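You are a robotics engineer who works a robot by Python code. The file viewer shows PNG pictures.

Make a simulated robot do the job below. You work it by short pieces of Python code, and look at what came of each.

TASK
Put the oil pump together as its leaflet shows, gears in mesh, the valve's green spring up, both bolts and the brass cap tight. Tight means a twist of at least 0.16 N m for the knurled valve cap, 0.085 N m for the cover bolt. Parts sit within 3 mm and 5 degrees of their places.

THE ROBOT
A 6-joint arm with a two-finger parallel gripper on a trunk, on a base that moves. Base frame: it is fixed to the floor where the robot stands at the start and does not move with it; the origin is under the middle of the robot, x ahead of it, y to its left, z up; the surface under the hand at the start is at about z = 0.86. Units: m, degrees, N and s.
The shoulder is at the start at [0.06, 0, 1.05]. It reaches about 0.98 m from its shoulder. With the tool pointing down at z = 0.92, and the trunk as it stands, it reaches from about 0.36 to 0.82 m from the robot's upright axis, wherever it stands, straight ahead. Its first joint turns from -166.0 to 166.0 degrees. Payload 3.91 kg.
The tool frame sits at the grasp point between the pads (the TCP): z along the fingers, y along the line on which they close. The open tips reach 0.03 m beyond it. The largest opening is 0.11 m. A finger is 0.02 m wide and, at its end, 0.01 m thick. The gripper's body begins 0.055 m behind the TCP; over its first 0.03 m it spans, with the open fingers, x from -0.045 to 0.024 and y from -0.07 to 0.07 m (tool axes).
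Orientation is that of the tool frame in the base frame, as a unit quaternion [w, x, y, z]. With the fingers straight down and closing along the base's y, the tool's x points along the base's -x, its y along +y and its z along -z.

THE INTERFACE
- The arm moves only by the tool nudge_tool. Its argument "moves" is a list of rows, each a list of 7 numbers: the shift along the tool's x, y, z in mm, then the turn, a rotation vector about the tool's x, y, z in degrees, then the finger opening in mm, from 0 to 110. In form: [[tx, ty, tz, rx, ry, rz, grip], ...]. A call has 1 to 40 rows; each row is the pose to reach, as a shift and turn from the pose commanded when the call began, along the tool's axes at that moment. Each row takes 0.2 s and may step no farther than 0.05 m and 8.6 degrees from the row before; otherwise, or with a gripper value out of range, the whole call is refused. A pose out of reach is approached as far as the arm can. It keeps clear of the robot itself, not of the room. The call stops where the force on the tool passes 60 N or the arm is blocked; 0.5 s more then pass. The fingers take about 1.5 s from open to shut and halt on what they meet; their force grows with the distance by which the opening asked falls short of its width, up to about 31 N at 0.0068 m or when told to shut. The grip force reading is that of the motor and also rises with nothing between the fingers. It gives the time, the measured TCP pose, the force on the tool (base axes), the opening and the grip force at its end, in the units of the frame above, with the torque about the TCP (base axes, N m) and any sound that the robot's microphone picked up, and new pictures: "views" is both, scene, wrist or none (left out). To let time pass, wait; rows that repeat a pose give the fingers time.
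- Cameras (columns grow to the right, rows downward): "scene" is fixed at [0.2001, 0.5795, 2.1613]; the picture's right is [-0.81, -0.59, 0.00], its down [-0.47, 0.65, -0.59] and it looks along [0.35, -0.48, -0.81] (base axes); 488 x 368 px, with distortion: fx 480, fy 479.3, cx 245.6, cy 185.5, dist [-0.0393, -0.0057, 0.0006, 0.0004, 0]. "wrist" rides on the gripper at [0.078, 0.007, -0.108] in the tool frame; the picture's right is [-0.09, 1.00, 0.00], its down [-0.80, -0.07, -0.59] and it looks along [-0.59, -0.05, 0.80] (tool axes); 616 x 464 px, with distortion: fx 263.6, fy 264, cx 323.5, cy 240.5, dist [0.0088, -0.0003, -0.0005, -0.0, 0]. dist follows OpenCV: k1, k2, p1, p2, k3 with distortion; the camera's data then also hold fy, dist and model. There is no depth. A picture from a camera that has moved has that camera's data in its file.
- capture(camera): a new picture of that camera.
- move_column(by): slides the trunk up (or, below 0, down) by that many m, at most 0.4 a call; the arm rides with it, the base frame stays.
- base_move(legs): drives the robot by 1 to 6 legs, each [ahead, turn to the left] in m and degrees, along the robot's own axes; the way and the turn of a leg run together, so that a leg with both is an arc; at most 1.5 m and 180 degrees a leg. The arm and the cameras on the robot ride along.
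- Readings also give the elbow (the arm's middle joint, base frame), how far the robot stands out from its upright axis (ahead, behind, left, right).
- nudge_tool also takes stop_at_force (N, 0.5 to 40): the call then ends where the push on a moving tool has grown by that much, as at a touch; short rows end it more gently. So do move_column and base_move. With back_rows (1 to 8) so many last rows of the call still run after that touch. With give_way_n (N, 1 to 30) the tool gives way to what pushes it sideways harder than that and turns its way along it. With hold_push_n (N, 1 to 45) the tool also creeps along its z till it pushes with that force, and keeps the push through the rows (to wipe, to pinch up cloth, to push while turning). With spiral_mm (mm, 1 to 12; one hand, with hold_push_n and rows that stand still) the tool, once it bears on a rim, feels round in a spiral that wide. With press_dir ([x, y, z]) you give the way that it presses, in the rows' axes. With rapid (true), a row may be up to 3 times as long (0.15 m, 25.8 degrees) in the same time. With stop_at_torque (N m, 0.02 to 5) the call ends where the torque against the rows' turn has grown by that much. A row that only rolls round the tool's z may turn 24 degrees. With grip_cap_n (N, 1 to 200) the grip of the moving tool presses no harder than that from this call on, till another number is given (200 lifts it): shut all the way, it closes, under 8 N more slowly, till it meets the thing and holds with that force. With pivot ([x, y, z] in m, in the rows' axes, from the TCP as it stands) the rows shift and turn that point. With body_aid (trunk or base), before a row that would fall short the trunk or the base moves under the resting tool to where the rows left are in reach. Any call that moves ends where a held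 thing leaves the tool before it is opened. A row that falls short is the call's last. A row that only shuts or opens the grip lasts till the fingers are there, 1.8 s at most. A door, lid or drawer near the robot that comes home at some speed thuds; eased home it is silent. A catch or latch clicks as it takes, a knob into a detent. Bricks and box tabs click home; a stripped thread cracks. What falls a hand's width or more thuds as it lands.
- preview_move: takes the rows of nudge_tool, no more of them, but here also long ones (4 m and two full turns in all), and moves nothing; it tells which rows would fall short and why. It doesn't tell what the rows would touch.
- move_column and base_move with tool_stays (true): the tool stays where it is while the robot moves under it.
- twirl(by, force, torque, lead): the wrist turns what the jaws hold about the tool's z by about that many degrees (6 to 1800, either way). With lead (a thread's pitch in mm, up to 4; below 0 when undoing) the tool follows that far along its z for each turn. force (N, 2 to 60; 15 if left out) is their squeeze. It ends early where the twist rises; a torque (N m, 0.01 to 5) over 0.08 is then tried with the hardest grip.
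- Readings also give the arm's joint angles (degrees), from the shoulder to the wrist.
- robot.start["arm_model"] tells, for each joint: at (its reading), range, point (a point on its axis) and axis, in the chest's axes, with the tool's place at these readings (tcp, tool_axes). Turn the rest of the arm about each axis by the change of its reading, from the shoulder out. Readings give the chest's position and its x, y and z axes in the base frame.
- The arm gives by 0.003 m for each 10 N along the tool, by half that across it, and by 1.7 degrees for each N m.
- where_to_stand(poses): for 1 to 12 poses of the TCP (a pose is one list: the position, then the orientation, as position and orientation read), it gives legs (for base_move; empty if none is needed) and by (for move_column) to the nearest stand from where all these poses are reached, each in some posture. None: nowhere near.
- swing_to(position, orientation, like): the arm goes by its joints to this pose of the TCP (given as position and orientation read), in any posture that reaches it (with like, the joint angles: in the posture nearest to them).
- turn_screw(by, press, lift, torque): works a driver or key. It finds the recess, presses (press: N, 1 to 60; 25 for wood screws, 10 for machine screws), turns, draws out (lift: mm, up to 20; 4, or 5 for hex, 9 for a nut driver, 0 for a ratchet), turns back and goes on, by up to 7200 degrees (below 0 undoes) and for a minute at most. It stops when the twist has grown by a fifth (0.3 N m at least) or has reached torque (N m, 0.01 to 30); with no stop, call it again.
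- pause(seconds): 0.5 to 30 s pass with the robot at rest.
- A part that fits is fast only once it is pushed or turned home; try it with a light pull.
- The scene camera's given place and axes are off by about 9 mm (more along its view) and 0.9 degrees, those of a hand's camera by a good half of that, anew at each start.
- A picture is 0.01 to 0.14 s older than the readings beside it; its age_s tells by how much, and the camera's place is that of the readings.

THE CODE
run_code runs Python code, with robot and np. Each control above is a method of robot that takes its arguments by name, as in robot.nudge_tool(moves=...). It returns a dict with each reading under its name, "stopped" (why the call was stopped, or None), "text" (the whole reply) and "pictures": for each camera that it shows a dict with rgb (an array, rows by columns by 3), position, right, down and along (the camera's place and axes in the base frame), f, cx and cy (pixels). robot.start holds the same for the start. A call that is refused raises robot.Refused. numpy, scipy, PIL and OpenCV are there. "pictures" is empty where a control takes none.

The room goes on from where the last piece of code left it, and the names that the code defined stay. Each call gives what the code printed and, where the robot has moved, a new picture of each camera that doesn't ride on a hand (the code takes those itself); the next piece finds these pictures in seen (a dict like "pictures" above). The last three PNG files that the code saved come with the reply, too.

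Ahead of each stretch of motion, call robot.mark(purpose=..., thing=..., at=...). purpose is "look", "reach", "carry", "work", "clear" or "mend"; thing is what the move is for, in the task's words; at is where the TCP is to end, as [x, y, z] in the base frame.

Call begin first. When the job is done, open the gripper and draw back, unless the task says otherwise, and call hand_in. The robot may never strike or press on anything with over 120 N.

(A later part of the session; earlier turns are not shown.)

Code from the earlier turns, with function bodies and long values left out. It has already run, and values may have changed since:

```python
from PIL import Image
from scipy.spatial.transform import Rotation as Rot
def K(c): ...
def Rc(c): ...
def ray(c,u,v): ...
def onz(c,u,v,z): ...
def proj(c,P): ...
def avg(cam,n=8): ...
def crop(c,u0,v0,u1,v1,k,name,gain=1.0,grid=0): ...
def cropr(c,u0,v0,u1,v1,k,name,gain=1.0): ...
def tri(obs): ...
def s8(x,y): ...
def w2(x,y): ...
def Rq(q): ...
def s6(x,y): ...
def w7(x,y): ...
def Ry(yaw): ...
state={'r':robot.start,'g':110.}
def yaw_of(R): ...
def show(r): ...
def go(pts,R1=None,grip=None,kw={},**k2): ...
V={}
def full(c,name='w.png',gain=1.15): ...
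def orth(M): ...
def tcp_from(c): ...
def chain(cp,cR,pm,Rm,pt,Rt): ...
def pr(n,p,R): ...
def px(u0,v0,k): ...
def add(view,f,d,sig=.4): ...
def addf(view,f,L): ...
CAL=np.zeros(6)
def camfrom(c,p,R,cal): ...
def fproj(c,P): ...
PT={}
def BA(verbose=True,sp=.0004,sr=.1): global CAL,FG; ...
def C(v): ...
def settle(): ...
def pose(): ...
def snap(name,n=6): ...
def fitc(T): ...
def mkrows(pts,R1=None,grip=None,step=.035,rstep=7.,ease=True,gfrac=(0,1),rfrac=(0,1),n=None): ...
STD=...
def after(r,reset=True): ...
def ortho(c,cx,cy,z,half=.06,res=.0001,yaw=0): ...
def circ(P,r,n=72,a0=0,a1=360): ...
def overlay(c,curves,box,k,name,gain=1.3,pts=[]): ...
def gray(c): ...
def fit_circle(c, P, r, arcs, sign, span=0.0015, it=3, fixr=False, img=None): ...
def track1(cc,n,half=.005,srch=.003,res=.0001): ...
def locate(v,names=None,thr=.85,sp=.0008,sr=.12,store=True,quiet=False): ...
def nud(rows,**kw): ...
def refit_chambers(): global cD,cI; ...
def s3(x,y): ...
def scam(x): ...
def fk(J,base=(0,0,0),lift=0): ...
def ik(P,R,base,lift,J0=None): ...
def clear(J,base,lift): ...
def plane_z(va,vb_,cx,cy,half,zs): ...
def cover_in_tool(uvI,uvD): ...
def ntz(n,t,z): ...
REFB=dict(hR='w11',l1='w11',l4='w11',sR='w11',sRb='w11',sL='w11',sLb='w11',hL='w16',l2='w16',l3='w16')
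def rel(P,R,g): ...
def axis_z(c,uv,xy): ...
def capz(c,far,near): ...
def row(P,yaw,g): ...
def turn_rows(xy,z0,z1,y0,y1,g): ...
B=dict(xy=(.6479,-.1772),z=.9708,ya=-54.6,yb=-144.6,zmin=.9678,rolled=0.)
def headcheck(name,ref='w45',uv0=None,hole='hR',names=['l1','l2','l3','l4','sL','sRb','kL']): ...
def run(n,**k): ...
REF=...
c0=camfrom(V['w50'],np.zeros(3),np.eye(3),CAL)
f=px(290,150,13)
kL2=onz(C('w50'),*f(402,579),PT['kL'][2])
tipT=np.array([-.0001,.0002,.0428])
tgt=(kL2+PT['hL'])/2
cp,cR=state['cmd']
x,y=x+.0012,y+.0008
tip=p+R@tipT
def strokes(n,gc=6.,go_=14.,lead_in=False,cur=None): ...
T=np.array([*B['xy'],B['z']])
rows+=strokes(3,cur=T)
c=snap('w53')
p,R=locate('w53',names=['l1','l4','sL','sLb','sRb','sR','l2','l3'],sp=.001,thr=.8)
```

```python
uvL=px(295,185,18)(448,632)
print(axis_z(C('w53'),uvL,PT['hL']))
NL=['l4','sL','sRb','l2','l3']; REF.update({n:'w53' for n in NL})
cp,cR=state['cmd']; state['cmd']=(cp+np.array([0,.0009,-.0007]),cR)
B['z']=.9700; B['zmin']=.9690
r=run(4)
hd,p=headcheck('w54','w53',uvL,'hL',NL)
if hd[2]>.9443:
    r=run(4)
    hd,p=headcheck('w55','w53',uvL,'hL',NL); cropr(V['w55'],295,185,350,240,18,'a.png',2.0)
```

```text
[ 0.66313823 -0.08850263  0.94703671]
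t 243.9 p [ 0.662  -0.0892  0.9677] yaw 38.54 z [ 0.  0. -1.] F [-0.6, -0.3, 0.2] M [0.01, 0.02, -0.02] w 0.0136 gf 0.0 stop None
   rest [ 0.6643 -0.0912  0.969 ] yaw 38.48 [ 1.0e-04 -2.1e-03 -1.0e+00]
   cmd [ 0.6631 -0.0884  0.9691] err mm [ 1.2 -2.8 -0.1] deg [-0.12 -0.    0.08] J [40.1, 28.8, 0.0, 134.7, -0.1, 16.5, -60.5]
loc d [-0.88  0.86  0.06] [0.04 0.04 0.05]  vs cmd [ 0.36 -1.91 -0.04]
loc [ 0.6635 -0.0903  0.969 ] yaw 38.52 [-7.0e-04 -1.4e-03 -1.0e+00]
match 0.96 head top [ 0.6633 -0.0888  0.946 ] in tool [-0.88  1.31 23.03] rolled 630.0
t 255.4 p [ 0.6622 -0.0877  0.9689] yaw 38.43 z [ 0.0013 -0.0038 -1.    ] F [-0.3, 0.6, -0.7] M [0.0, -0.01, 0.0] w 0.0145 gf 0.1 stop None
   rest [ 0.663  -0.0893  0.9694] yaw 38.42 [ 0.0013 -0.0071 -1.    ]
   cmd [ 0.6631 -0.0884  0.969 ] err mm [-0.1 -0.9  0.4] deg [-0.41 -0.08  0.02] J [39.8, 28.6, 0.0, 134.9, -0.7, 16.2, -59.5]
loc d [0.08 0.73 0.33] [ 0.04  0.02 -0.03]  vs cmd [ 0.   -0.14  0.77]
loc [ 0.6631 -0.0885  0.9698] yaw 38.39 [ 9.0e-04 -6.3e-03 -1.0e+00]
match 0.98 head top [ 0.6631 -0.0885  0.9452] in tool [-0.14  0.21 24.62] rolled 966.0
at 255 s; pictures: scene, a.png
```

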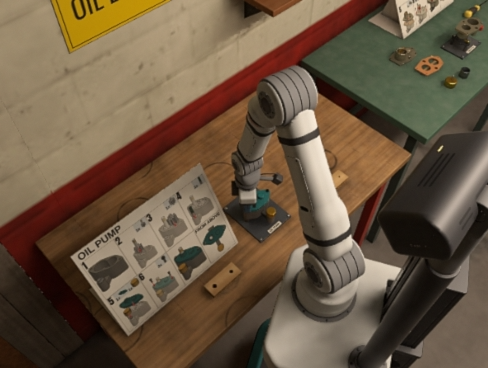

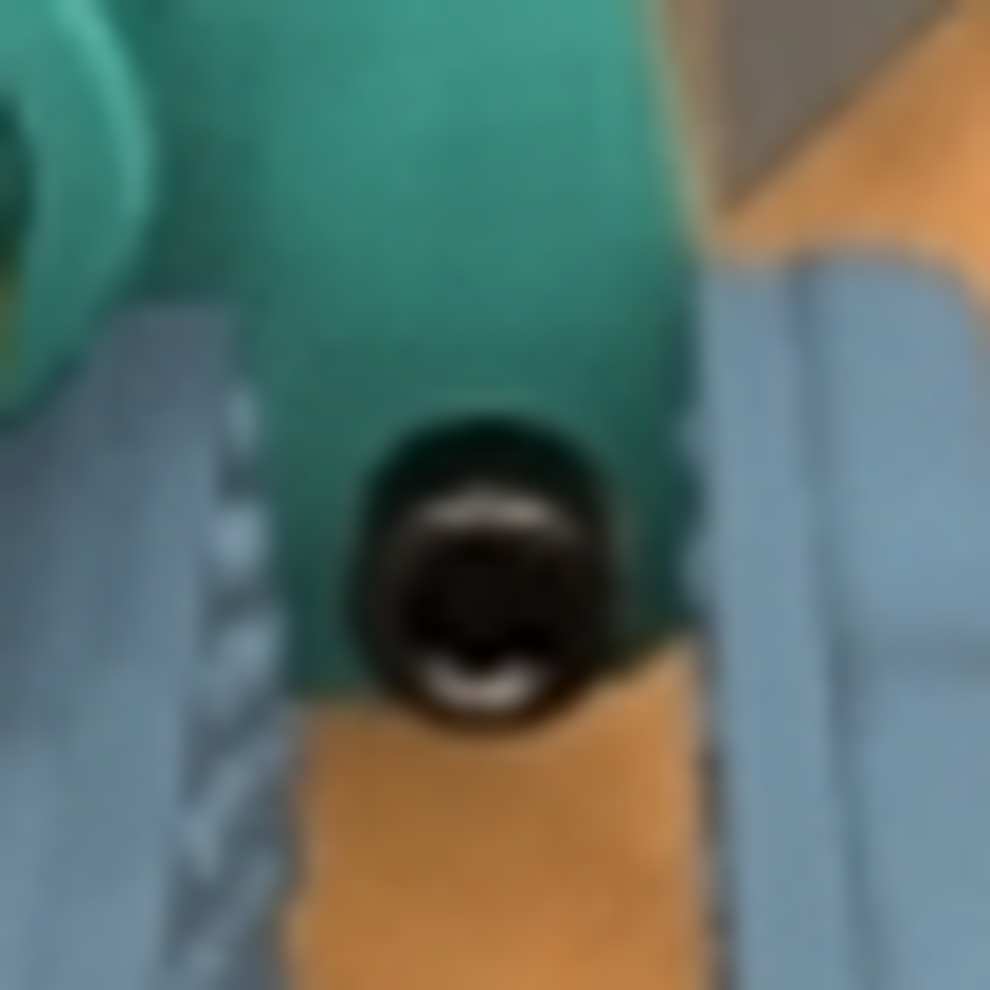

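```python
B['zmin']=.9686
r=run(4)
hd,p=headcheck('w56','w53',uvL,'hL',NL); cropr(V['w56'],295,185,350,240,18,'a.png',2.0)
```

```text
t 266.0 p [ 0.6634 -0.0891  0.9684] yaw 38.28 z [ 7.0e-04 -1.9e-03 -1.0e+00] F [0.9, 0.7, 1.3] M [0.02, 0.01, -0.03] w 0.0139 gf 0.0 stop None
   rest [ 0.6629 -0.0897  0.9687] yaw 38.34 [-5.0e-04 -3.8e-03 -1.0e+00]
   cmd [ 0.6631 -0.0884  0.9686] err mm [-0.2 -1.3  0.1] deg [-0.22  0.03 -0.06] J [40.0, 28.8, 0.0, 134.7, -0.3, 16.4, -60.1]
loc d [ 0.55 -0.04  0.16] [0.01 0.01 0.01]  vs cmd [ 0.34 -1.36  0.22]
loc [ 0.6634 -0.0898  0.9688] yaw 38.35 [-6.0e-04 -3.6e-03 -1.0e+00]
match 0.97 head top [ 0.6632 -0.0886  0.944 ] in tool [-0.6   1.1  24.79] rolled 1302.0
at 266 s; pictures: scene, a.png
```

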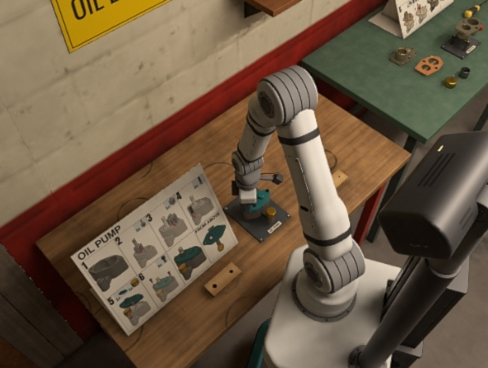

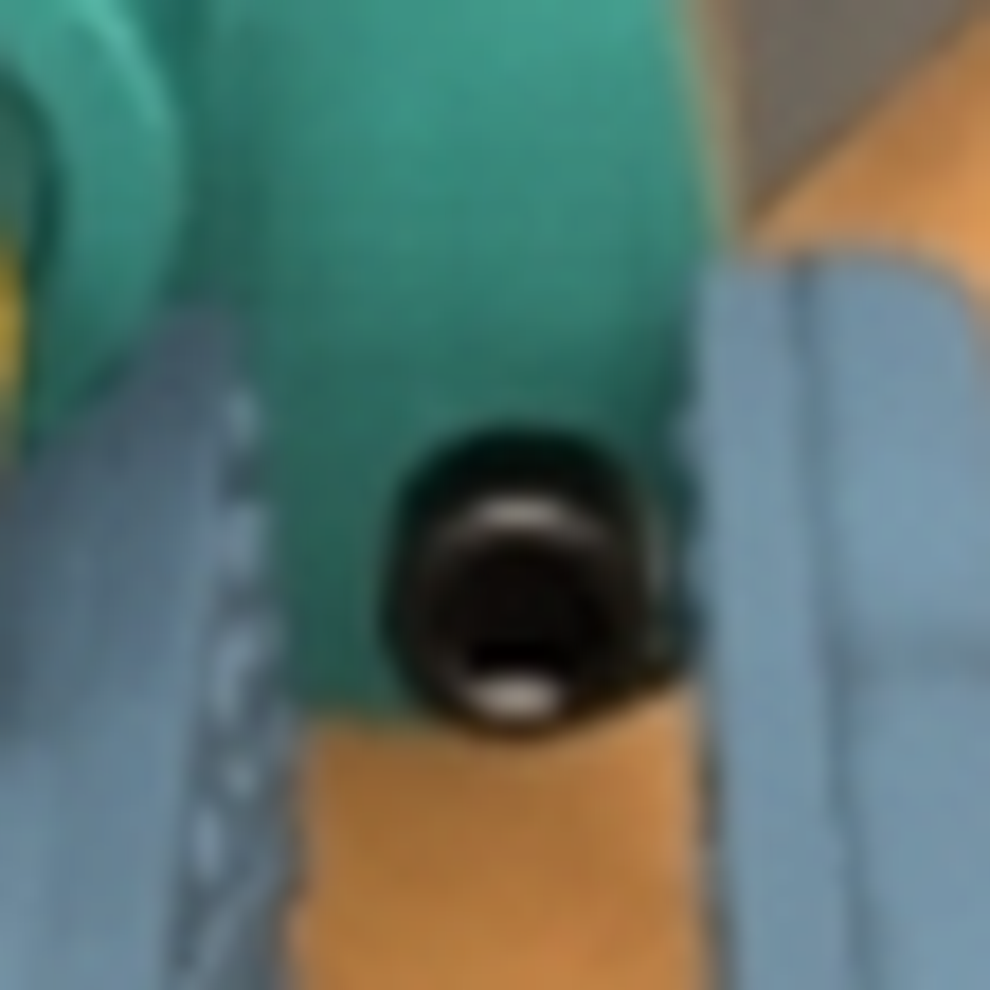

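```python
cp,cR=state['cmd']; state['cmd']=(cp+np.array([.0002,-.0008,0]),cR)
def nudq(rows,**kw):
    r=robot.nudge_tool(moves=rows,**kw); state['g']=rows[-1][6]; state['r']=r
    p0,R0=state['cmd']; l=np.array(rows[-1])
    state['cmd']=(p0+R0@l[:3]/1000,R0@Rot.from_rotvec(l[3:6],degrees=True).as_matrix())
    settle()
    if r['stopped']:
        yw=(yaw_of(Rq(r['orientation']))+yaw_of(state['pose'][1]))/2; state['cmd']=(state['cmd'][0],Ry(yw))
    print('t',r['time'],'yaw %.1f'%yaw_of(state['pose'][1]),'p',r['position'],'F',r['force'],'M',r['moment'],'w',r['gripper_width'],'gf',r['grip_force'],r['stopped'])
    return r
def reset_stroke(gc,go_=14.):
    cur=state['cmd'][0].copy(); T=np.array([*B['xy'],B['z']]); y0=yaw_of(state['cmd'][1]); rows=[]
    if state['g']<go_-1: rows.append(row(cur,y0,go_))
    m=int(np.ceil(abs(B['ya']-y0)/23.5))
    rows+=[row(cur+(T-cur)*(j+1)/m,y0+(B['ya']-y0)*(j+1)/m,go_) for j in range(m)]
    rows.append(row(T,B['ya'],gc)); return nudq(rows)
def turn_stroke(gc,tq,step=14.,to=None):
    T=state['cmd'][0].copy(); y0=yaw_of(state['cmd'][1]); y1=B['yb'] if to is None else to; m=int(np.ceil(abs(y1-y0)/step))
    return nudq([row(T,y0+(y1-y0)*(j+1)/m,gc) for j in range(m)],stop_at_torque=tq)
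for i in range(7):
    reset_stroke(4.5); r=turn_stroke(4.5,.07); B['rolled']+=84
    if r['stopped'] or abs(r['moment'][2])>.07: break
c=snap('w57'); cropr(c,295,185,350,240,18,'a.png',2.0); print(r['text'])
```

```text
t 267.9 yaw 122.7 p [0.6635, -0.0865, 0.9687] F [-0.2, -0.9, 4.4] M [0.04, 0.05, -0.02] w 0.0084 gf 22.7 None
t 270.1 yaw 38.7 p [0.6634, -0.0875, 0.9678] F [1.9, 1.4, 3.8] M [0.05, -0.02, -0.04] w 0.0084 gf 21.9 None
t 272.3 yaw 122.7 p [0.6625, -0.0877, 0.968] F [1.1, 3.0, 0.9] M [0.02, -0.08, 0.0] w 0.0091 gf 19.6 None
t 274.6 yaw 38.2 p [0.6627, -0.0878, 0.9679] F [-1.4, -0.1, -0.3] M [-0.04, 0.01, 0.01] w 0.009 gf 19.0 None
t 276.9 yaw 122.5 p [0.6624, -0.0875, 0.9679] F [-0.8, 0.0, 0.6] M [0.0, -0.03, 0.03] w 0.0088 gf 21.1 None
t 278.3 yaw 84.3 p [0.6628, -0.0875, 0.9679] F [0.5, 0.1, 0.6] M [-0.02, -0.04, 0.02] w 0.0089 gf 18.4 stopped in row 5: the torque grew by the amount asked; the commanded pose is now the measured one
time: 278.3
position: [0.6628, -0.0875, 0.9679]
orientation: [-0.001, -0.671, 0.742, -0.001]
force: [0.5, 0.1, 0.6]
moment: [-0.02, -0.04, 0.02]
gripper_width: 0.0089
grip_force: 18.4
joint angles: [39.8, 28.8, 0.0, 134.8, -0.3, 16.4, -105.6]
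elbow: [0.5337, -0.0358, 1.5186]
joints allow a turn about the tool's z of: [280.0, -60.0]
trunk travel left (down, up): [-0.61, 0.0]
robot x, y, heading: [0.2664, 0.0313, 17.8]
stands out: [0.403, 0.26, 0.263, 0.33]
chest position: [0.2656, 0.0301, 1.1855]
chest axes: [[0.951, 0.3092, -0.0001], [-0.3092, 0.951, 0.0], [0.0001, 0.0, 1.0]]
stopped in row 5: the torque grew by the amount asked; the commanded pose is now the measured one
at 278 s; pictures: scene, a.png
```

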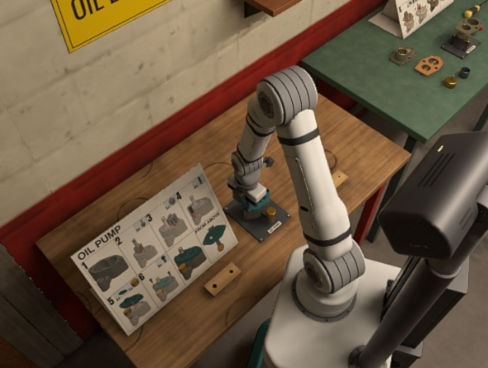

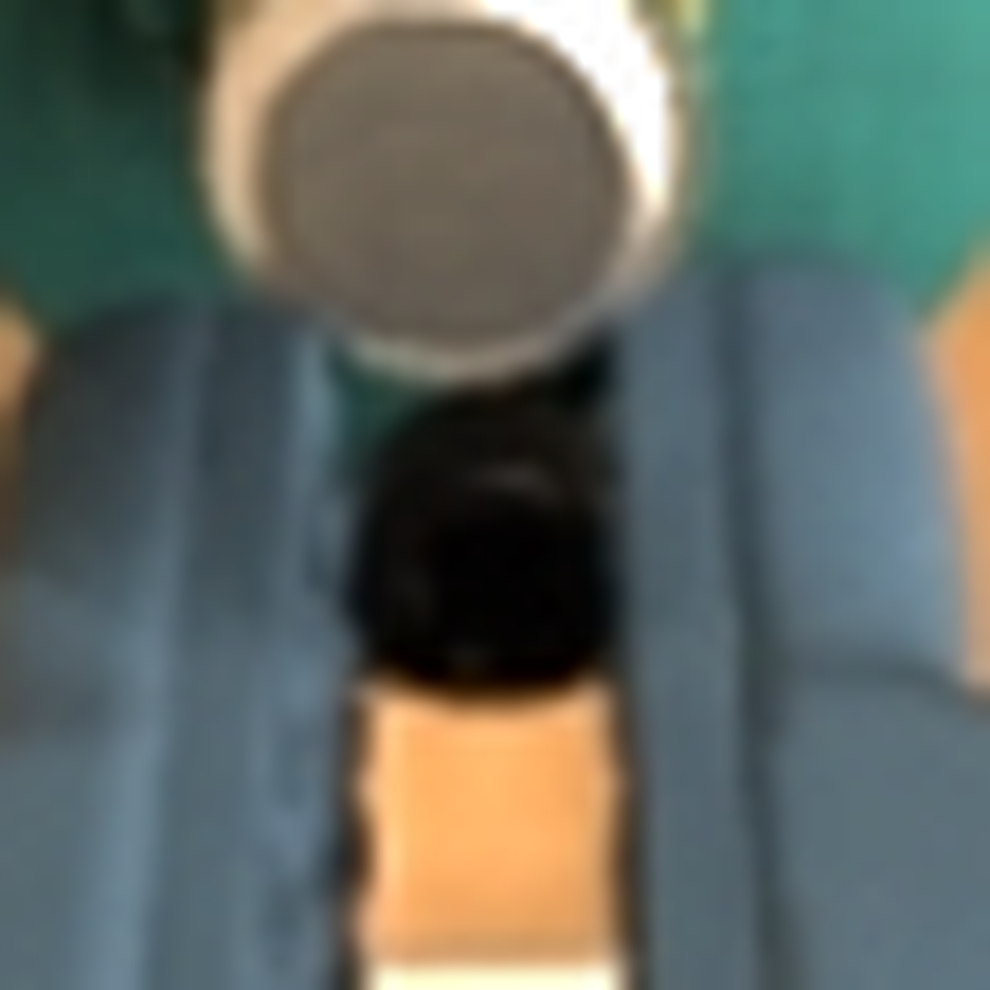

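```python
p,R=locate('w57',names=['l1','l4','sL','sLb','sRb'],sp=.001,thr=.75,quiet=True)
print('head far edge z',[(z,np.linalg.norm((onz(C('w57'),*px(295,185,18)(487,703),z)-PT['hL'])[:2]).round(4)) for z in (.942,.943,.944)])
state['cmd']=(p.copy(),state['pose'][1])
y0=yaw_of(state['cmd'][1])
rows=[[0,0,0,0,0,0,0.]]+[[0,0,0,0,0,2.5*(j+1),0.] for j in range(17)]
r=nudq(rows,stop_at_torque=.14); print('turned',y0-yaw_of(state['pose'][1])); print(r['text'])
```

```text
loc d [-0.29 -0.25 -0.37] [0.01 0.02 0.02]  vs cmd [0.37 0.47 0.09]
loc [ 0.6635 -0.0879  0.9687] yaw 84.29 [-7.0e-04 -3.6e-03 -1.0e+00]
head far edge z [(0.942, np.float64(0.0055)), (0.943, np.float64(0.0048)), (0.944, np.float64(0.0042))]
t 280.4 yaw 76.5 p [0.6629, -0.0875, 0.9679] F [0.6, 0.4, -0.7] M [0.04, 0.03, 0.01] w 0.0084 gf 30.9 stopped in row 5: the torque grew by the amount asked; the commanded pose is now the measured one
turned 7.811119814985517
time: 280.4
position: [0.6629, -0.0875, 0.9679]
orientation: [0.001, -0.618, 0.786, 0.0]
force: [0.6, 0.4, -0.7]
moment: [0.04, 0.03, 0.01]
gripper_width: 0.0084
grip_force: 30.9
joint angles: [39.8, 28.8, 0.0, 134.8, -0.1, 16.4, -98.1]
elbow: [0.5337, -0.0358, 1.5186]
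joints allow a turn about the tool's z of: [270.0, -70.0]
trunk travel left (down, up): [-0.61, 0.0]
robot x, y, heading: [0.2664, 0.0313, 17.8]
stands out: [0.402, 0.26, 0.263, 0.324]
chest position: [0.2656, 0.0301, 1.1855]
chest axes: [[0.951, 0.3092, -0.0001], [-0.3092, 0.951, 0.0], [0.0001, 0.0, 1.0]]
stopped in row 5: the torque grew by the amount asked; the commanded pose is now the measured one
at 280 s; pictures: scene
```

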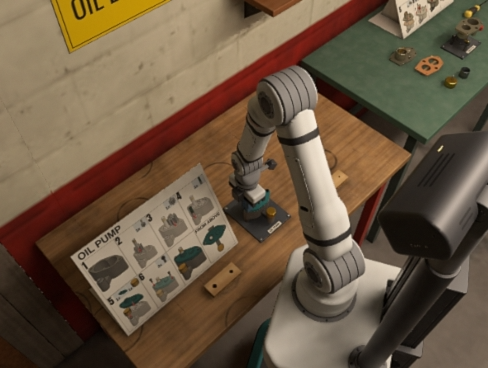

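```python
y0=yaw_of(state['cmd'][1])
rows=[[0,0,0,0,0,1.5*(j+1),0.] for j in range(14)]
r=nudq(rows,stop_at_torque=.14); print('turned',y0-yaw_of(state['pose'][1])); print([l for l in r['text'].split('\n') if l.split(':')[0] not in STD])
```

```text
t 282.1 yaw 72.3 p [0.6629, -0.0874, 0.9679] F [-0.8, -0.2, 0.6] M [0.03, 0.02, -0.02] w 0.0088 gf 31.1 stopped in row 4: the torque grew by the amount asked; the commanded pose is now the measured one
turned 4.146326846534407
['stopped in row 4: the torque grew by the amount asked; the commanded pose is now the measured one']
at 282 s; pictures: scene
```

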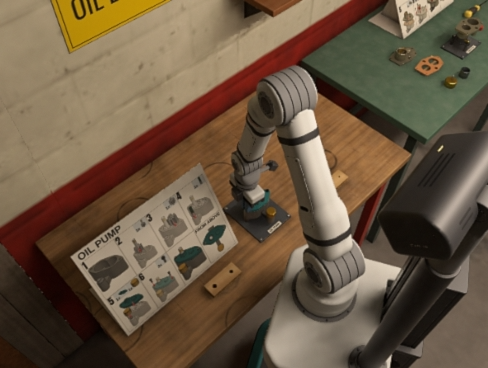

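```python
state['cmd']=(np.array([.6633,-.0878,.9685]),state['cmd'][1])
robot.mark(purpose='clear',thing='second cover bolt',at=[.6633,-.0878,1.01])
r=nud([[0,0,0,0,0,0,17.]])
robot.mark(purpose='reach',thing='cover bolt',at=[.648,-.1772,.970])
r=go([[.6633,-.0876,.995],[.661,-.10,1.02],[.651,-.16,1.018],[.648,-.1772,.998],[.648,-.1772,.984]],Ry(100),17,step=.02,rfrac=(.25,.85))
c=snap('w58'); full(c)
REF=dict(REFB); REF.update(l1='w35',l4='w35',sR='w35',sRb='w35',sLb='w35')
p,R=locate('w58',names=['l1','l2','l3','l4','sL','sLb','sR','sRb'],sp=.001,thr=.8); cropr(c,295,175,350,230,18,'a.png',1.8)
```

```text
t 282.9 p [ 0.663  -0.0875  0.9679] yaw 72.43 z [ 0.  0. -1.] F [0.3, 1.2, 1.4] M [-0.02, 0.02, 0.02] w 0.0169 gf 0.0 stop None
   rest [ 0.664  -0.0886  0.9689] yaw 72.30 [-0.0012 -0.0022 -1.    ]
    ['mean force: [0.09, 0.42, 0.44]']
   cmd [ 0.6633 -0.0878  0.9685] err mm [ 0.7 -0.8  0.4] deg [-0.12  0.07 -0.  ] J [39.8, 28.8, 0.0, 134.7, -0.1, 16.5, -93.9]
t 285.6 p [ 0.6476 -0.176   0.9836] yaw 99.98 z [-0.0033  0.0054 -1.    ] F [-0.3, 0.0, -0.3] M [0.03, -0.02, 0.01] w 0.0169 gf 0.1 stop None
   rest [ 0.6493 -0.1767  0.9849] yaw 100.08 [-0.003   0.0035 -1.    ]
   cmd [ 0.648  -0.1772  0.984 ] err mm [1.3 0.5 0.9] deg [0.2  0.17 0.08] J [52.7, 28.6, 0.0, 129.6, 0.3, 22.1, -134.8]
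[('l1', 0.99, [0.0, 0.0]), ('l4', 0.99, [-0.1, 0.1]), ('sLb', 0.87, [0.1, -0.2]), ('sR', 0.95, [0.0, -0.1]), ('sRb', 0.93, [-0.0, 0.1])]
loc d [ 0.33 -0.2  -1.09] [-0.04  0.02 -0.01]  vs cmd [ 1.63  0.33 -0.14]
loc [ 0.6496 -0.1769  0.9839] yaw 100.07 [-0.0034  0.0029 -1.    ]
at 286 s; pictures: scene, w.png, a.png
```

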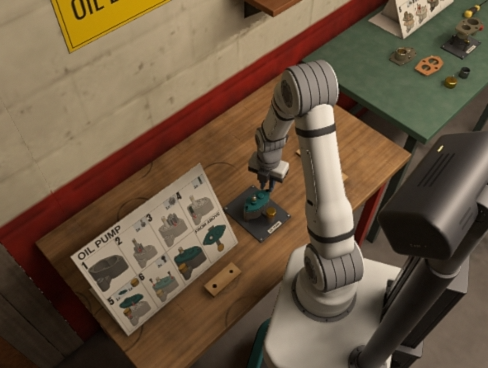

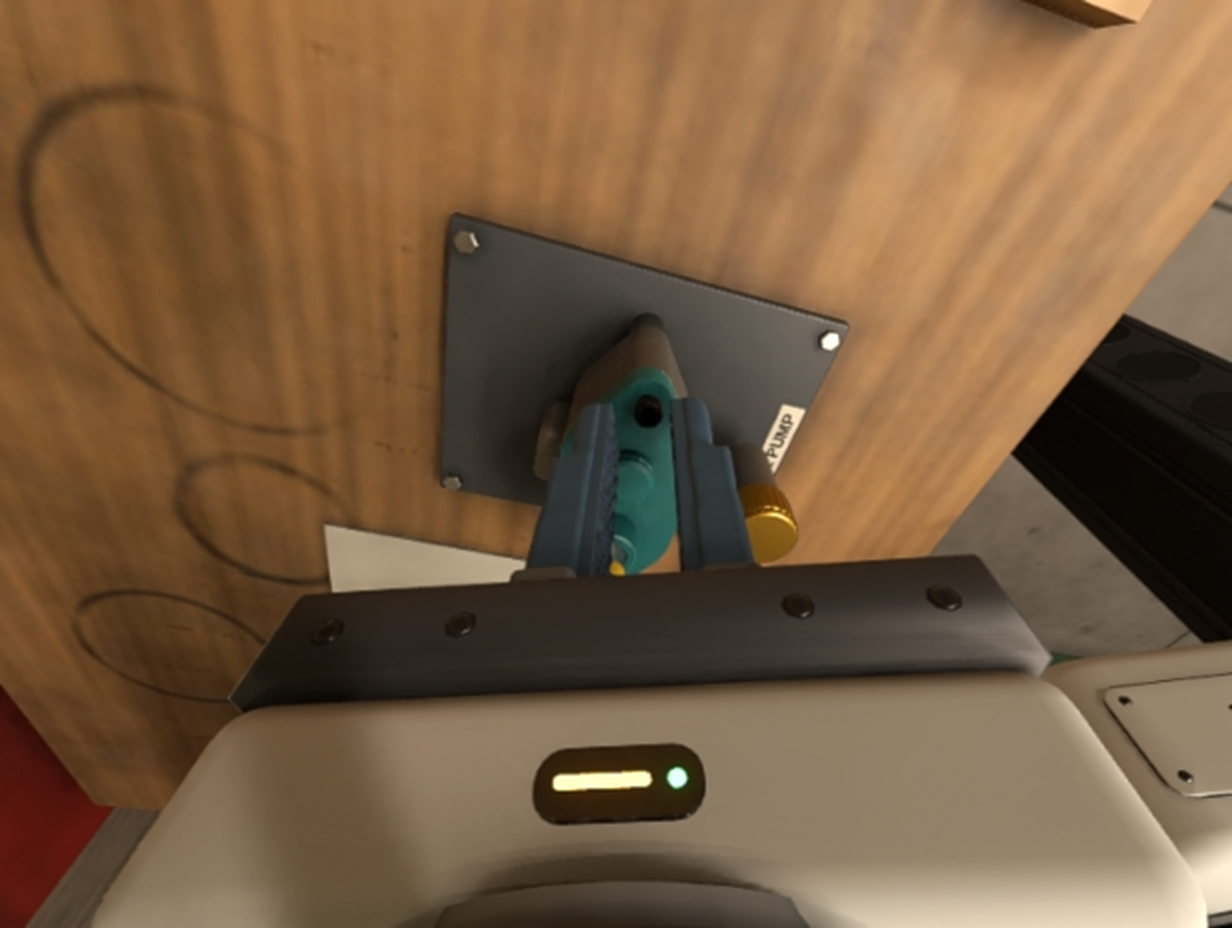

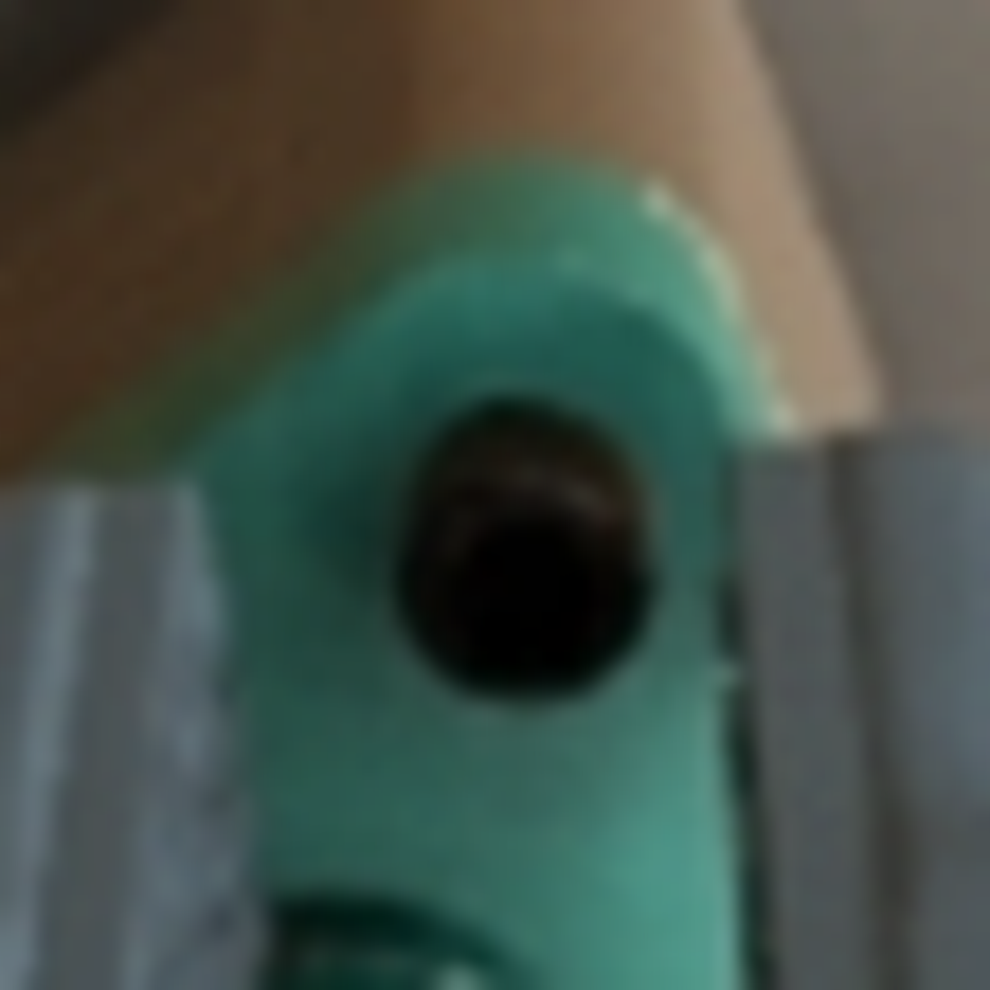

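```python
cp,cR=state['cmd']; state['cmd']=(cp+np.array([.0011,.0002,0]),cR)
B.clear(); B.update(xy=(.6480,-.1772),z=.9697,ya=123.4,yb=37.4,zmin=.9688,rolled=675.)
r=go([[*B['xy'],B['z']]],Ry(B['ya']),15,step=.005,n=4)
robot.mark(purpose='work',thing='cover bolt',at=[.648,-.177,.969])
T=np.array([*B['xy'],B['z']])
rows=[row(T,B['ya'],6)]+turn_rows(B['xy'],B['z'],B['z'],B['ya'],B['yb'],6)+[row(T,B['yb'],14)]; B['rolled']+=86
rows+=strokes(3,cur=T)
r=nud(rows)
c=snap('w59'); full(c); cropr(c,295,185,350,240,18,'a.png',2.0)
p,R=locate('w59',names=['l1','l2','l3','l4','sL','sLb','sR','sRb'],sp=.001,thr=.8)
```

```text
t 287.0 p [ 0.6475 -0.178   0.9684] yaw 123.28 z [-0.0026  0.0037 -1.    ] F [0.7, -0.5, 0.3] M [0.04, 0.04, 0.0] w 0.0151 gf 0.0 stop None
   rest [ 0.6478 -0.1775  0.9696] yaw 123.27 [-3.5e-03  7.0e-04 -1.0e+00]
   cmd [ 0.648  -0.1772  0.9697] err mm [-0.2 -0.3 -0.1] deg [ 0.04  0.2  -0.13] J [52.8, 30.7, 0.0, 129.8, -0.2, 19.7, -157.8]
t 297.4 p [ 0.6469 -0.1752  0.9691] yaw 37.34 z [-1.9e-03 -6.0e-04 -1.0e+00] F [-0.4, 0.4, -0.5] M [-0.05, -0.01, -0.01] w 0.0135 gf 0.0 stop None
   rest [ 0.6473 -0.1768  0.9691] yaw 37.40 [-0.0027 -0.0035 -1.    ]
   cmd [ 0.648  -0.1772  0.969 ] err mm [-0.7  0.4  0.2] deg [-0.2   0.15  0.  ] J [52.7, 30.6, 0.0, 129.8, -0.4, 19.6, -71.6]
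[('l1', 1.0, [0.0, -0.1]), ('l2', 0.99, [-0.1, -0.2]), ('l3', 0.96, [-0.3, 0.6]), ('l4', 1.0, [-0.1, -0.0]), ('sL', 0.81, [0.6, -0.0]), ('sR', 0.98, [-0.0, 0.1]), ('sRb', 0.96, [-0.0, -0.1])]
loc d [ 0.4  -0.52  0.32] [0.03 0.01 0.01]  vs cmd [-0.26 -0.08  0.47]
loc [ 0.6477 -0.1773  0.9695] yaw 37.41 [-0.0028 -0.003  -1.    ]
at 297 s; pictures: scene, w.png, a.png
```

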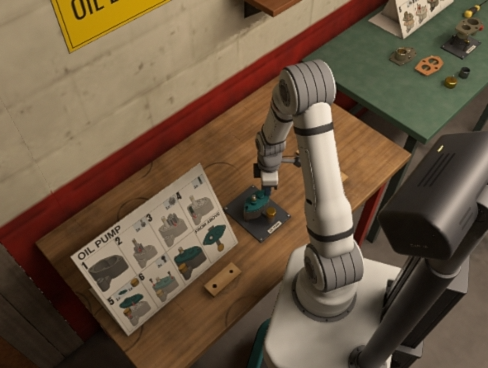

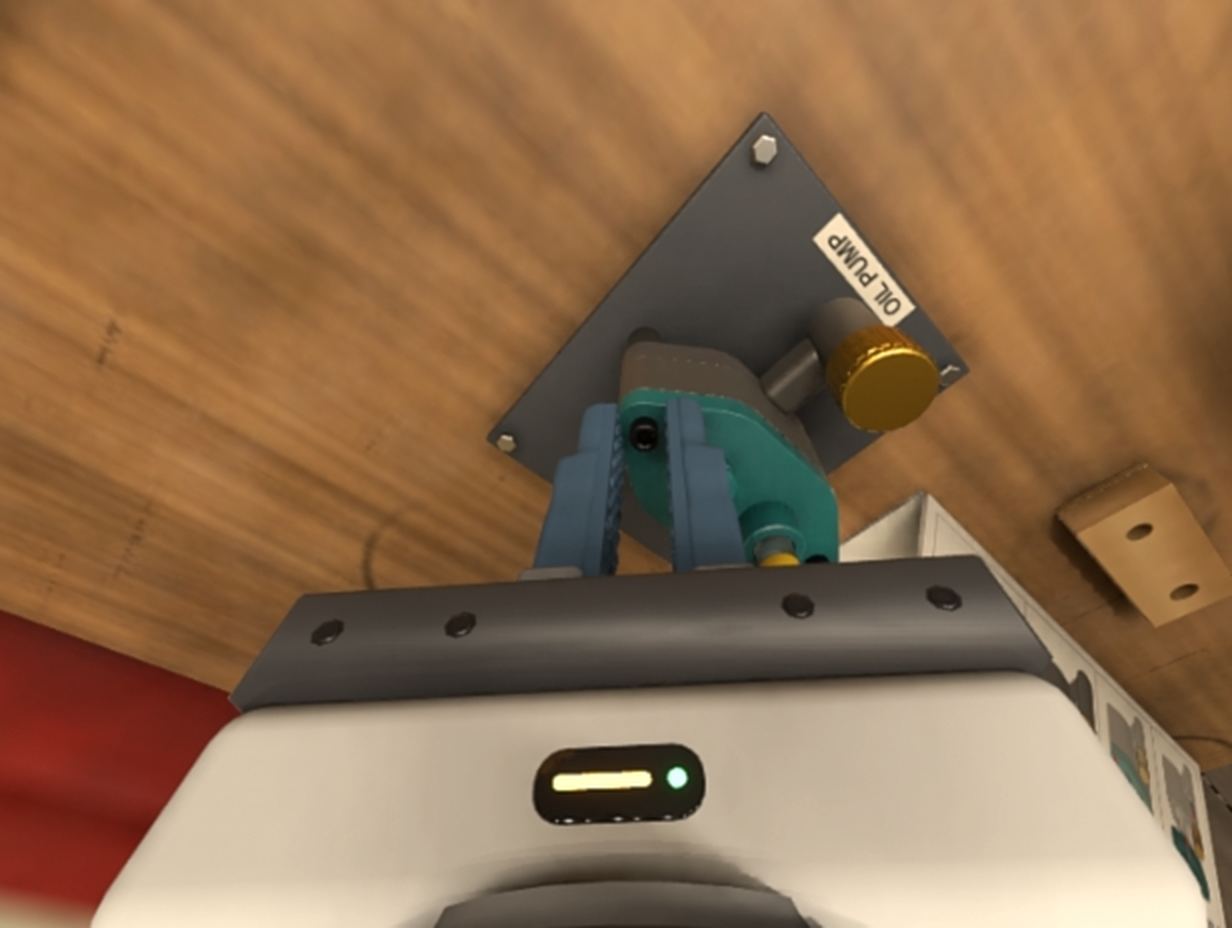

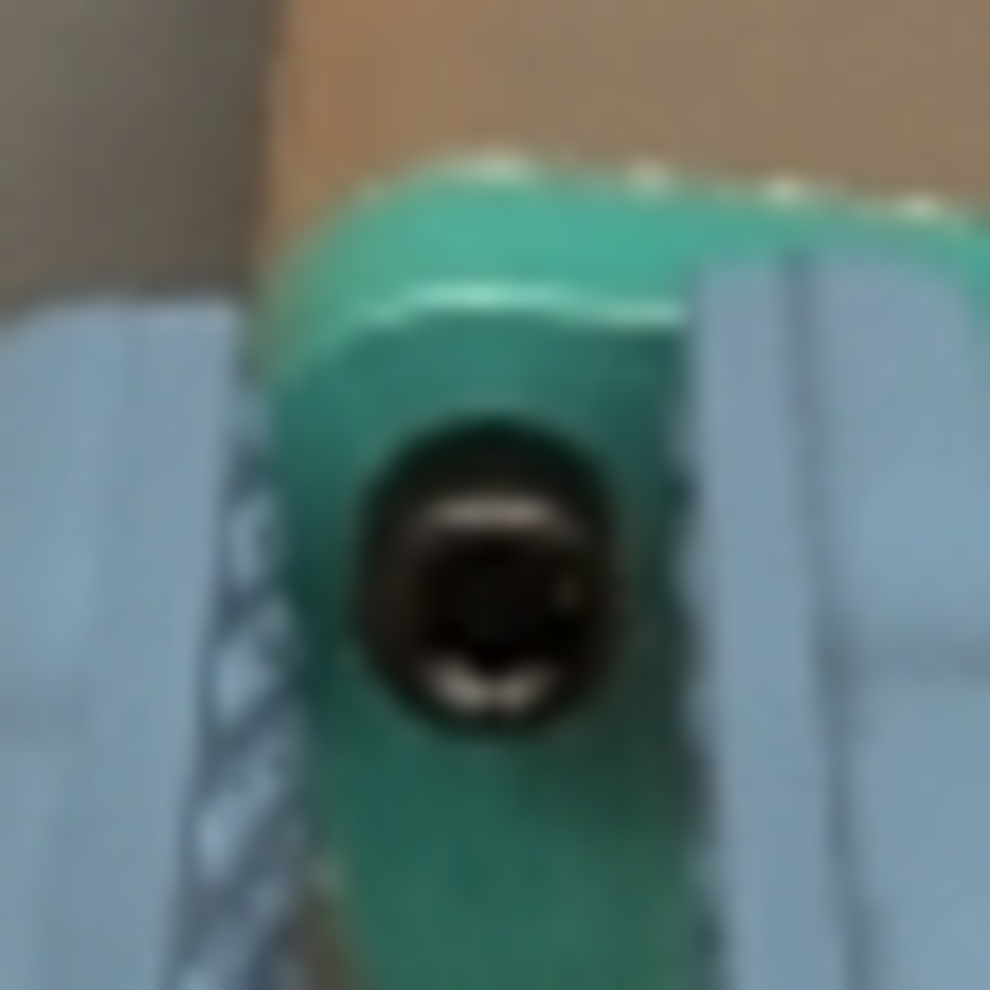

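```python
print('head top',axis_z(C('w59'),px(295,185,18)(488,615),PT['hR']))
B['z']=.9687
for i in range(8):
    reset_stroke(4.5); r=turn_stroke(4.5,.07); B['rolled']+=B['ya']-yaw_of(state['pose'][1])
    if r['stopped'] or abs(r['moment'][2])>.07: break
print(B['rolled'])
c=snap('w60'); cropr(c,295,185,350,240,18,'a.png',2.0)
REF.update({n:'w59' for n in ('l1','l4','sR','sRb')})
p,R=locate('w60',names=['l1','l4','sR','sRb','sLb'],sp=.001,thr=.8)
```

```text
head top [ 0.64789852 -0.17697476  0.94445038]
t 299.1 yaw 123.3 p [0.647, -0.1749, 0.9681] F [1.5, 2.3, -0.4] M [0.09, -0.07, -0.01] w 0.0094 gf 19.1 None
t 300.8 yaw 37.3 p [0.6466, -0.175, 0.9681] F [2.5, 3.1, 1.8] M [0.0, -0.05, 0.05] w 0.0093 gf 18.8 None
t 303.3 yaw 123.7 p [0.6468, -0.1746, 0.9681] F [5.6, 3.5, 0.1] M [0.1, -0.06, -0.02] w 0.0088 gf 22.0 None
t 305.0 yaw 37.3 p [0.6466, -0.1749, 0.9682] F [3.1, 1.2, 0.0] M [0.01, -0.04, 0.01] w 0.0088 gf 22.2 None
t 307.4 yaw 123.7 p [0.6472, -0.1759, 0.969] F [4.1, 4.2, 0.5] M [0.1, -0.09, 0.01] w 0.009 gf 19.0 None
t 309.2 yaw 37.5 p [0.6483, -0.1762, 0.9685] F [4.4, 3.1, 0.3] M [0.12, -0.15, 0.04] w 0.009 gf 19.7 None
t 312.4 yaw 123.7 p [0.6476, -0.1768, 0.9683] F [5.1, 2.0, 0.3] M [0.04, -0.15, -0.03] w 0.0087 gf 21.7 None
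t 314.3 yaw 37.7 p [0.6471, -0.1768, 0.9681] F [-0.1, 0.6, 0.1] M [0.02, -0.02, -0.02] w 0.0086 gf 21.5 None
t 316.8 yaw 123.7 p [0.6475, -0.1767, 0.9686] F [2.5, 2.2, 1.0] M [0.04, -0.04, 0.01] w 0.0091 gf 20.4 None
t 318.5 yaw 37.5 p [0.6472, -0.1766, 0.9684] F [3.0, 2.1, -0.4] M [0.07, -0.05, 0.02] w 0.009 gf 20.5 None
t 320.8 yaw 123.8 p [0.6466, -0.1763, 0.9689] F [2.0, 2.4, -0.1] M [0.05, 0.01, -0.02] w 0.009 gf 21.1 None
t 323.2 yaw 54.0 p [0.6463, -0.1764, 0.969] F [0.1, 0.0, 0.3] M [0.0, -0.05, -0.05] w 0.0089 gf 20.7 stopped in row 7: the torque grew by the amount asked; the commanded pose is now the measured one
1518.1288804497367
[('l1', 1.0, [-0.0, -0.1]), ('l4', 1.0, [0.0, -0.0]), ('sR', 0.98, [-0.0, 0.1]), ('sRb', 0.98, [0.0, -0.0])]
loc d [-0.28  0.45 -0.4 ] [0.01 0.01 0.  ]  vs cmd [-0.13 -0.33  0.1 ]
loc [ 0.6479 -0.1775  0.9688] yaw 54.00 [-0.0036  0.0023 -1.    ]
at 323 s; pictures: scene, a.png
```

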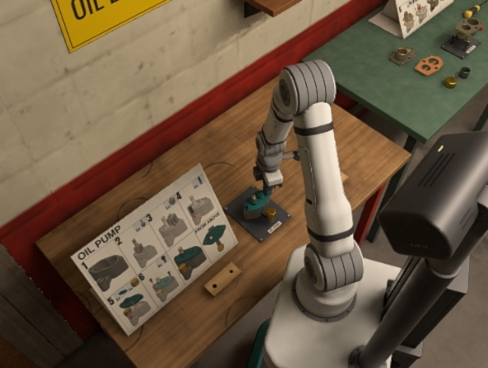

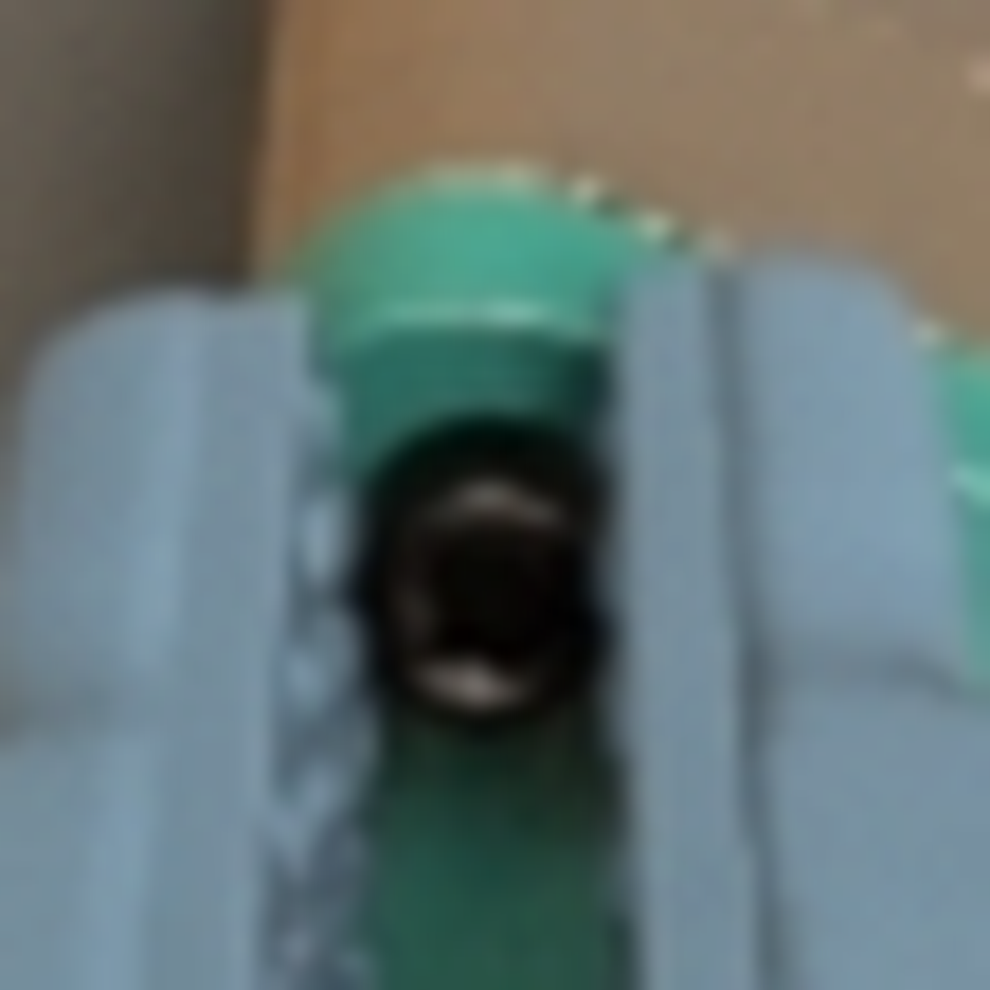

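```python
print('head top',axis_z(C('w60'),px(295,185,18)(488,604),PT['hR']))
state['cmd']=(p.copy(),state['pose'][1])
y0=yaw_of(state['cmd'][1])
rows=[[0,0,0,0,0,0,0.]]+[[0,0,0,0,0,2.*(j+1),0.] for j in range(9)]
r=nudq(rows,stop_at_torque=.14); y1=yaw_of(state['pose'][1]); print('turned',y0-y1); print([l for l in r['text'].split('\n') if l.split(':')[0] not in STD])
if r['stopped'] and y1>42:
    n=int((y1-35)/1.5)
    r=nudq([[0,0,0,0,0,1.5*(j+1),0.] for j in range(n)],stop_at_torque=.14); print('turned',y1-yaw_of(state['pose'][1])); print([l for l in r['text'].split('\n') if l.split(':')[0] not in STD])
```

```text
head top [ 0.64792809 -0.17700921  0.94300056]
t 326.5 yaw 36.4 p [0.6462, -0.1764, 0.969] F [-0.5, 1.8, 0.8] M [0.03, -0.04, 0.06] w 0.0089 gf 31.6 None
turned 17.60303739592232
[]
at 327 s; pictures: scene
```

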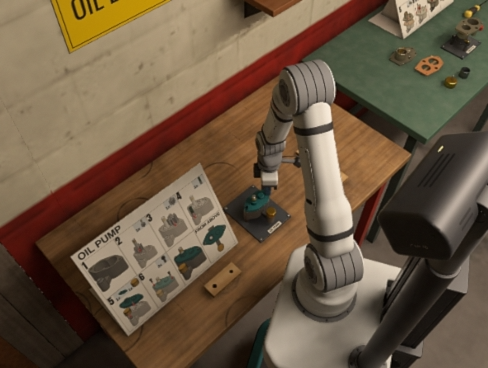

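```python
B['ya']=105.; B['xy']=(.6479,-.1773); B['z']=.9687
reset_stroke(0.)
c=snap('w61'); cropr(c,295,185,350,240,18,'a.png',3.0)
y0=yaw_of(state['pose'][1])
r=nudq([[0,0,0,0,0,2.5*(j+1),0.] for j in range(22)],stop_at_torque=.14); y1=yaw_of(state['pose'][1]); print('turned',y0-y1); print([l for l in r['text'].split('\n') if l.split(':')[0] not in STD])
c=snap('w62'); cropr(c,295,185,350,240,18,'b.png',3.0)
```

```text
t 328.3 yaw 105.4 p [0.6467, -0.1767, 0.9689] F [0.8, 0.5, 1.0] M [0.02, 0.06, 0.06] w 0.0089 gf 30.8 None
t 334.1 yaw 50.5 p [0.6484, -0.1762, 0.9678] F [-1.7, -0.7, 0.4] M [0.02, -0.01, 0.11] w 0.0084 gf 31.0 None
turned 54.87176973959226
[]
at 334 s; pictures: scene, a.png, b.png
```

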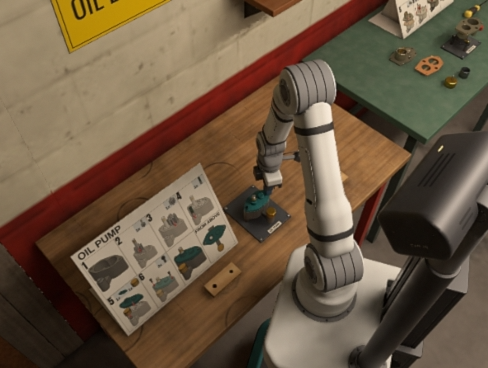

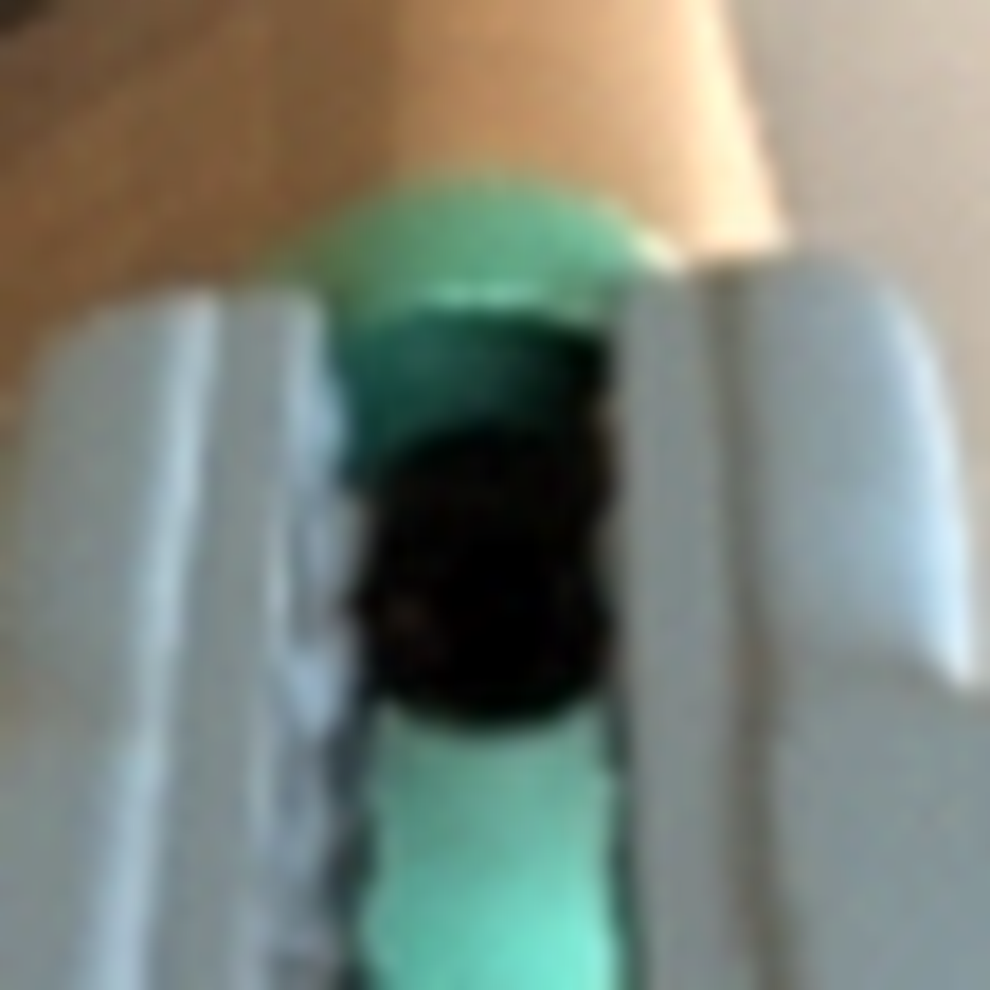

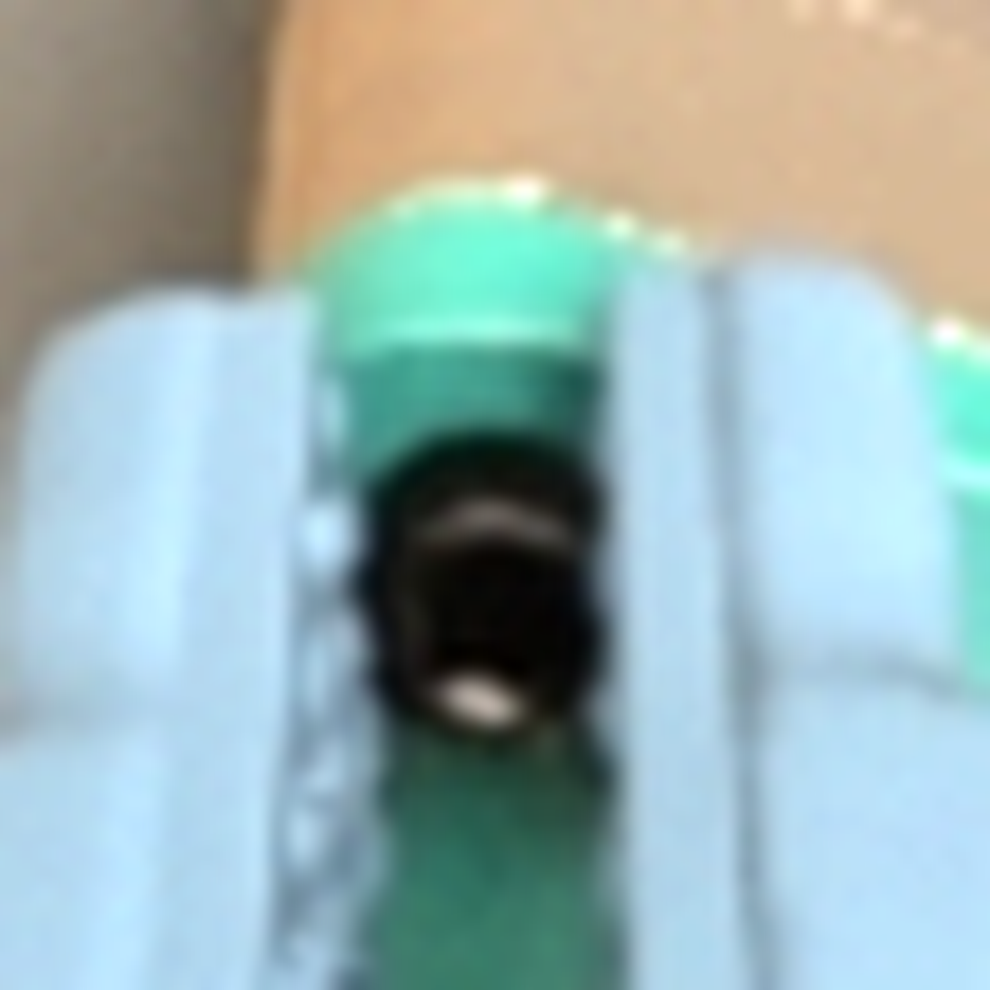

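```python
M=[]
for i in range(5):
    q=robot.pause(seconds=.5); M.append(q['moment']); print(q['time'],q['moment'],q['force'],q['grip_force'],q['joint angles'][-1])
print(np.mean(M,0))
p,R=locate('w62',names=['l1','l4','sR','sRb'],sp=.001,thr=.8,quiet=True)
print('head top',axis_z(C('w62'),px(295,185,18)(488,620),PT['hR']))
ims=[]
for v in ('w60','w62'):
    o=ortho(C(v),.6479,-.177,.943,.007,.00003).astype(float); ims.append(np.clip((o/255)**.5*400,0,255).astype(np.uint8))
Image.fromarray(np.hstack(ims)).save('a.png')
```

```text
334.6 [-0.01, -0.01, 0.0] [-0.4, 0.1, 0.4] 31.6 -85.9
335.1 [-0.01, 0.01, 0.01] [-0.4, -0.7, 0.1] 31.0 -85.9
335.6 [0.01, 0.0, 0.04] [0.3, -0.5, 0.9] 31.2 -85.9
336.1 [0.06, 0.02, 0.04] [-0.3, 0.0, 0.5] 30.9 -85.9
336.6 [0.0, 0.0, 0.07] [0.0, -0.2, 1.0] 31.4 -85.9
[0.01  0.004 0.032]
loc d [-0.14  0.44 -0.03] [-0.   -0.04  0.38]  vs cmd [-0.82 -0.61 -0.12]
loc [ 0.6471 -0.1779  0.9686] yaw 50.91 [ 1.e-03  6.e-04 -1.e+00]
head top [ 0.64780912 -0.17689328  0.94259578]
at 337 s; pictures: scene, a.png
```

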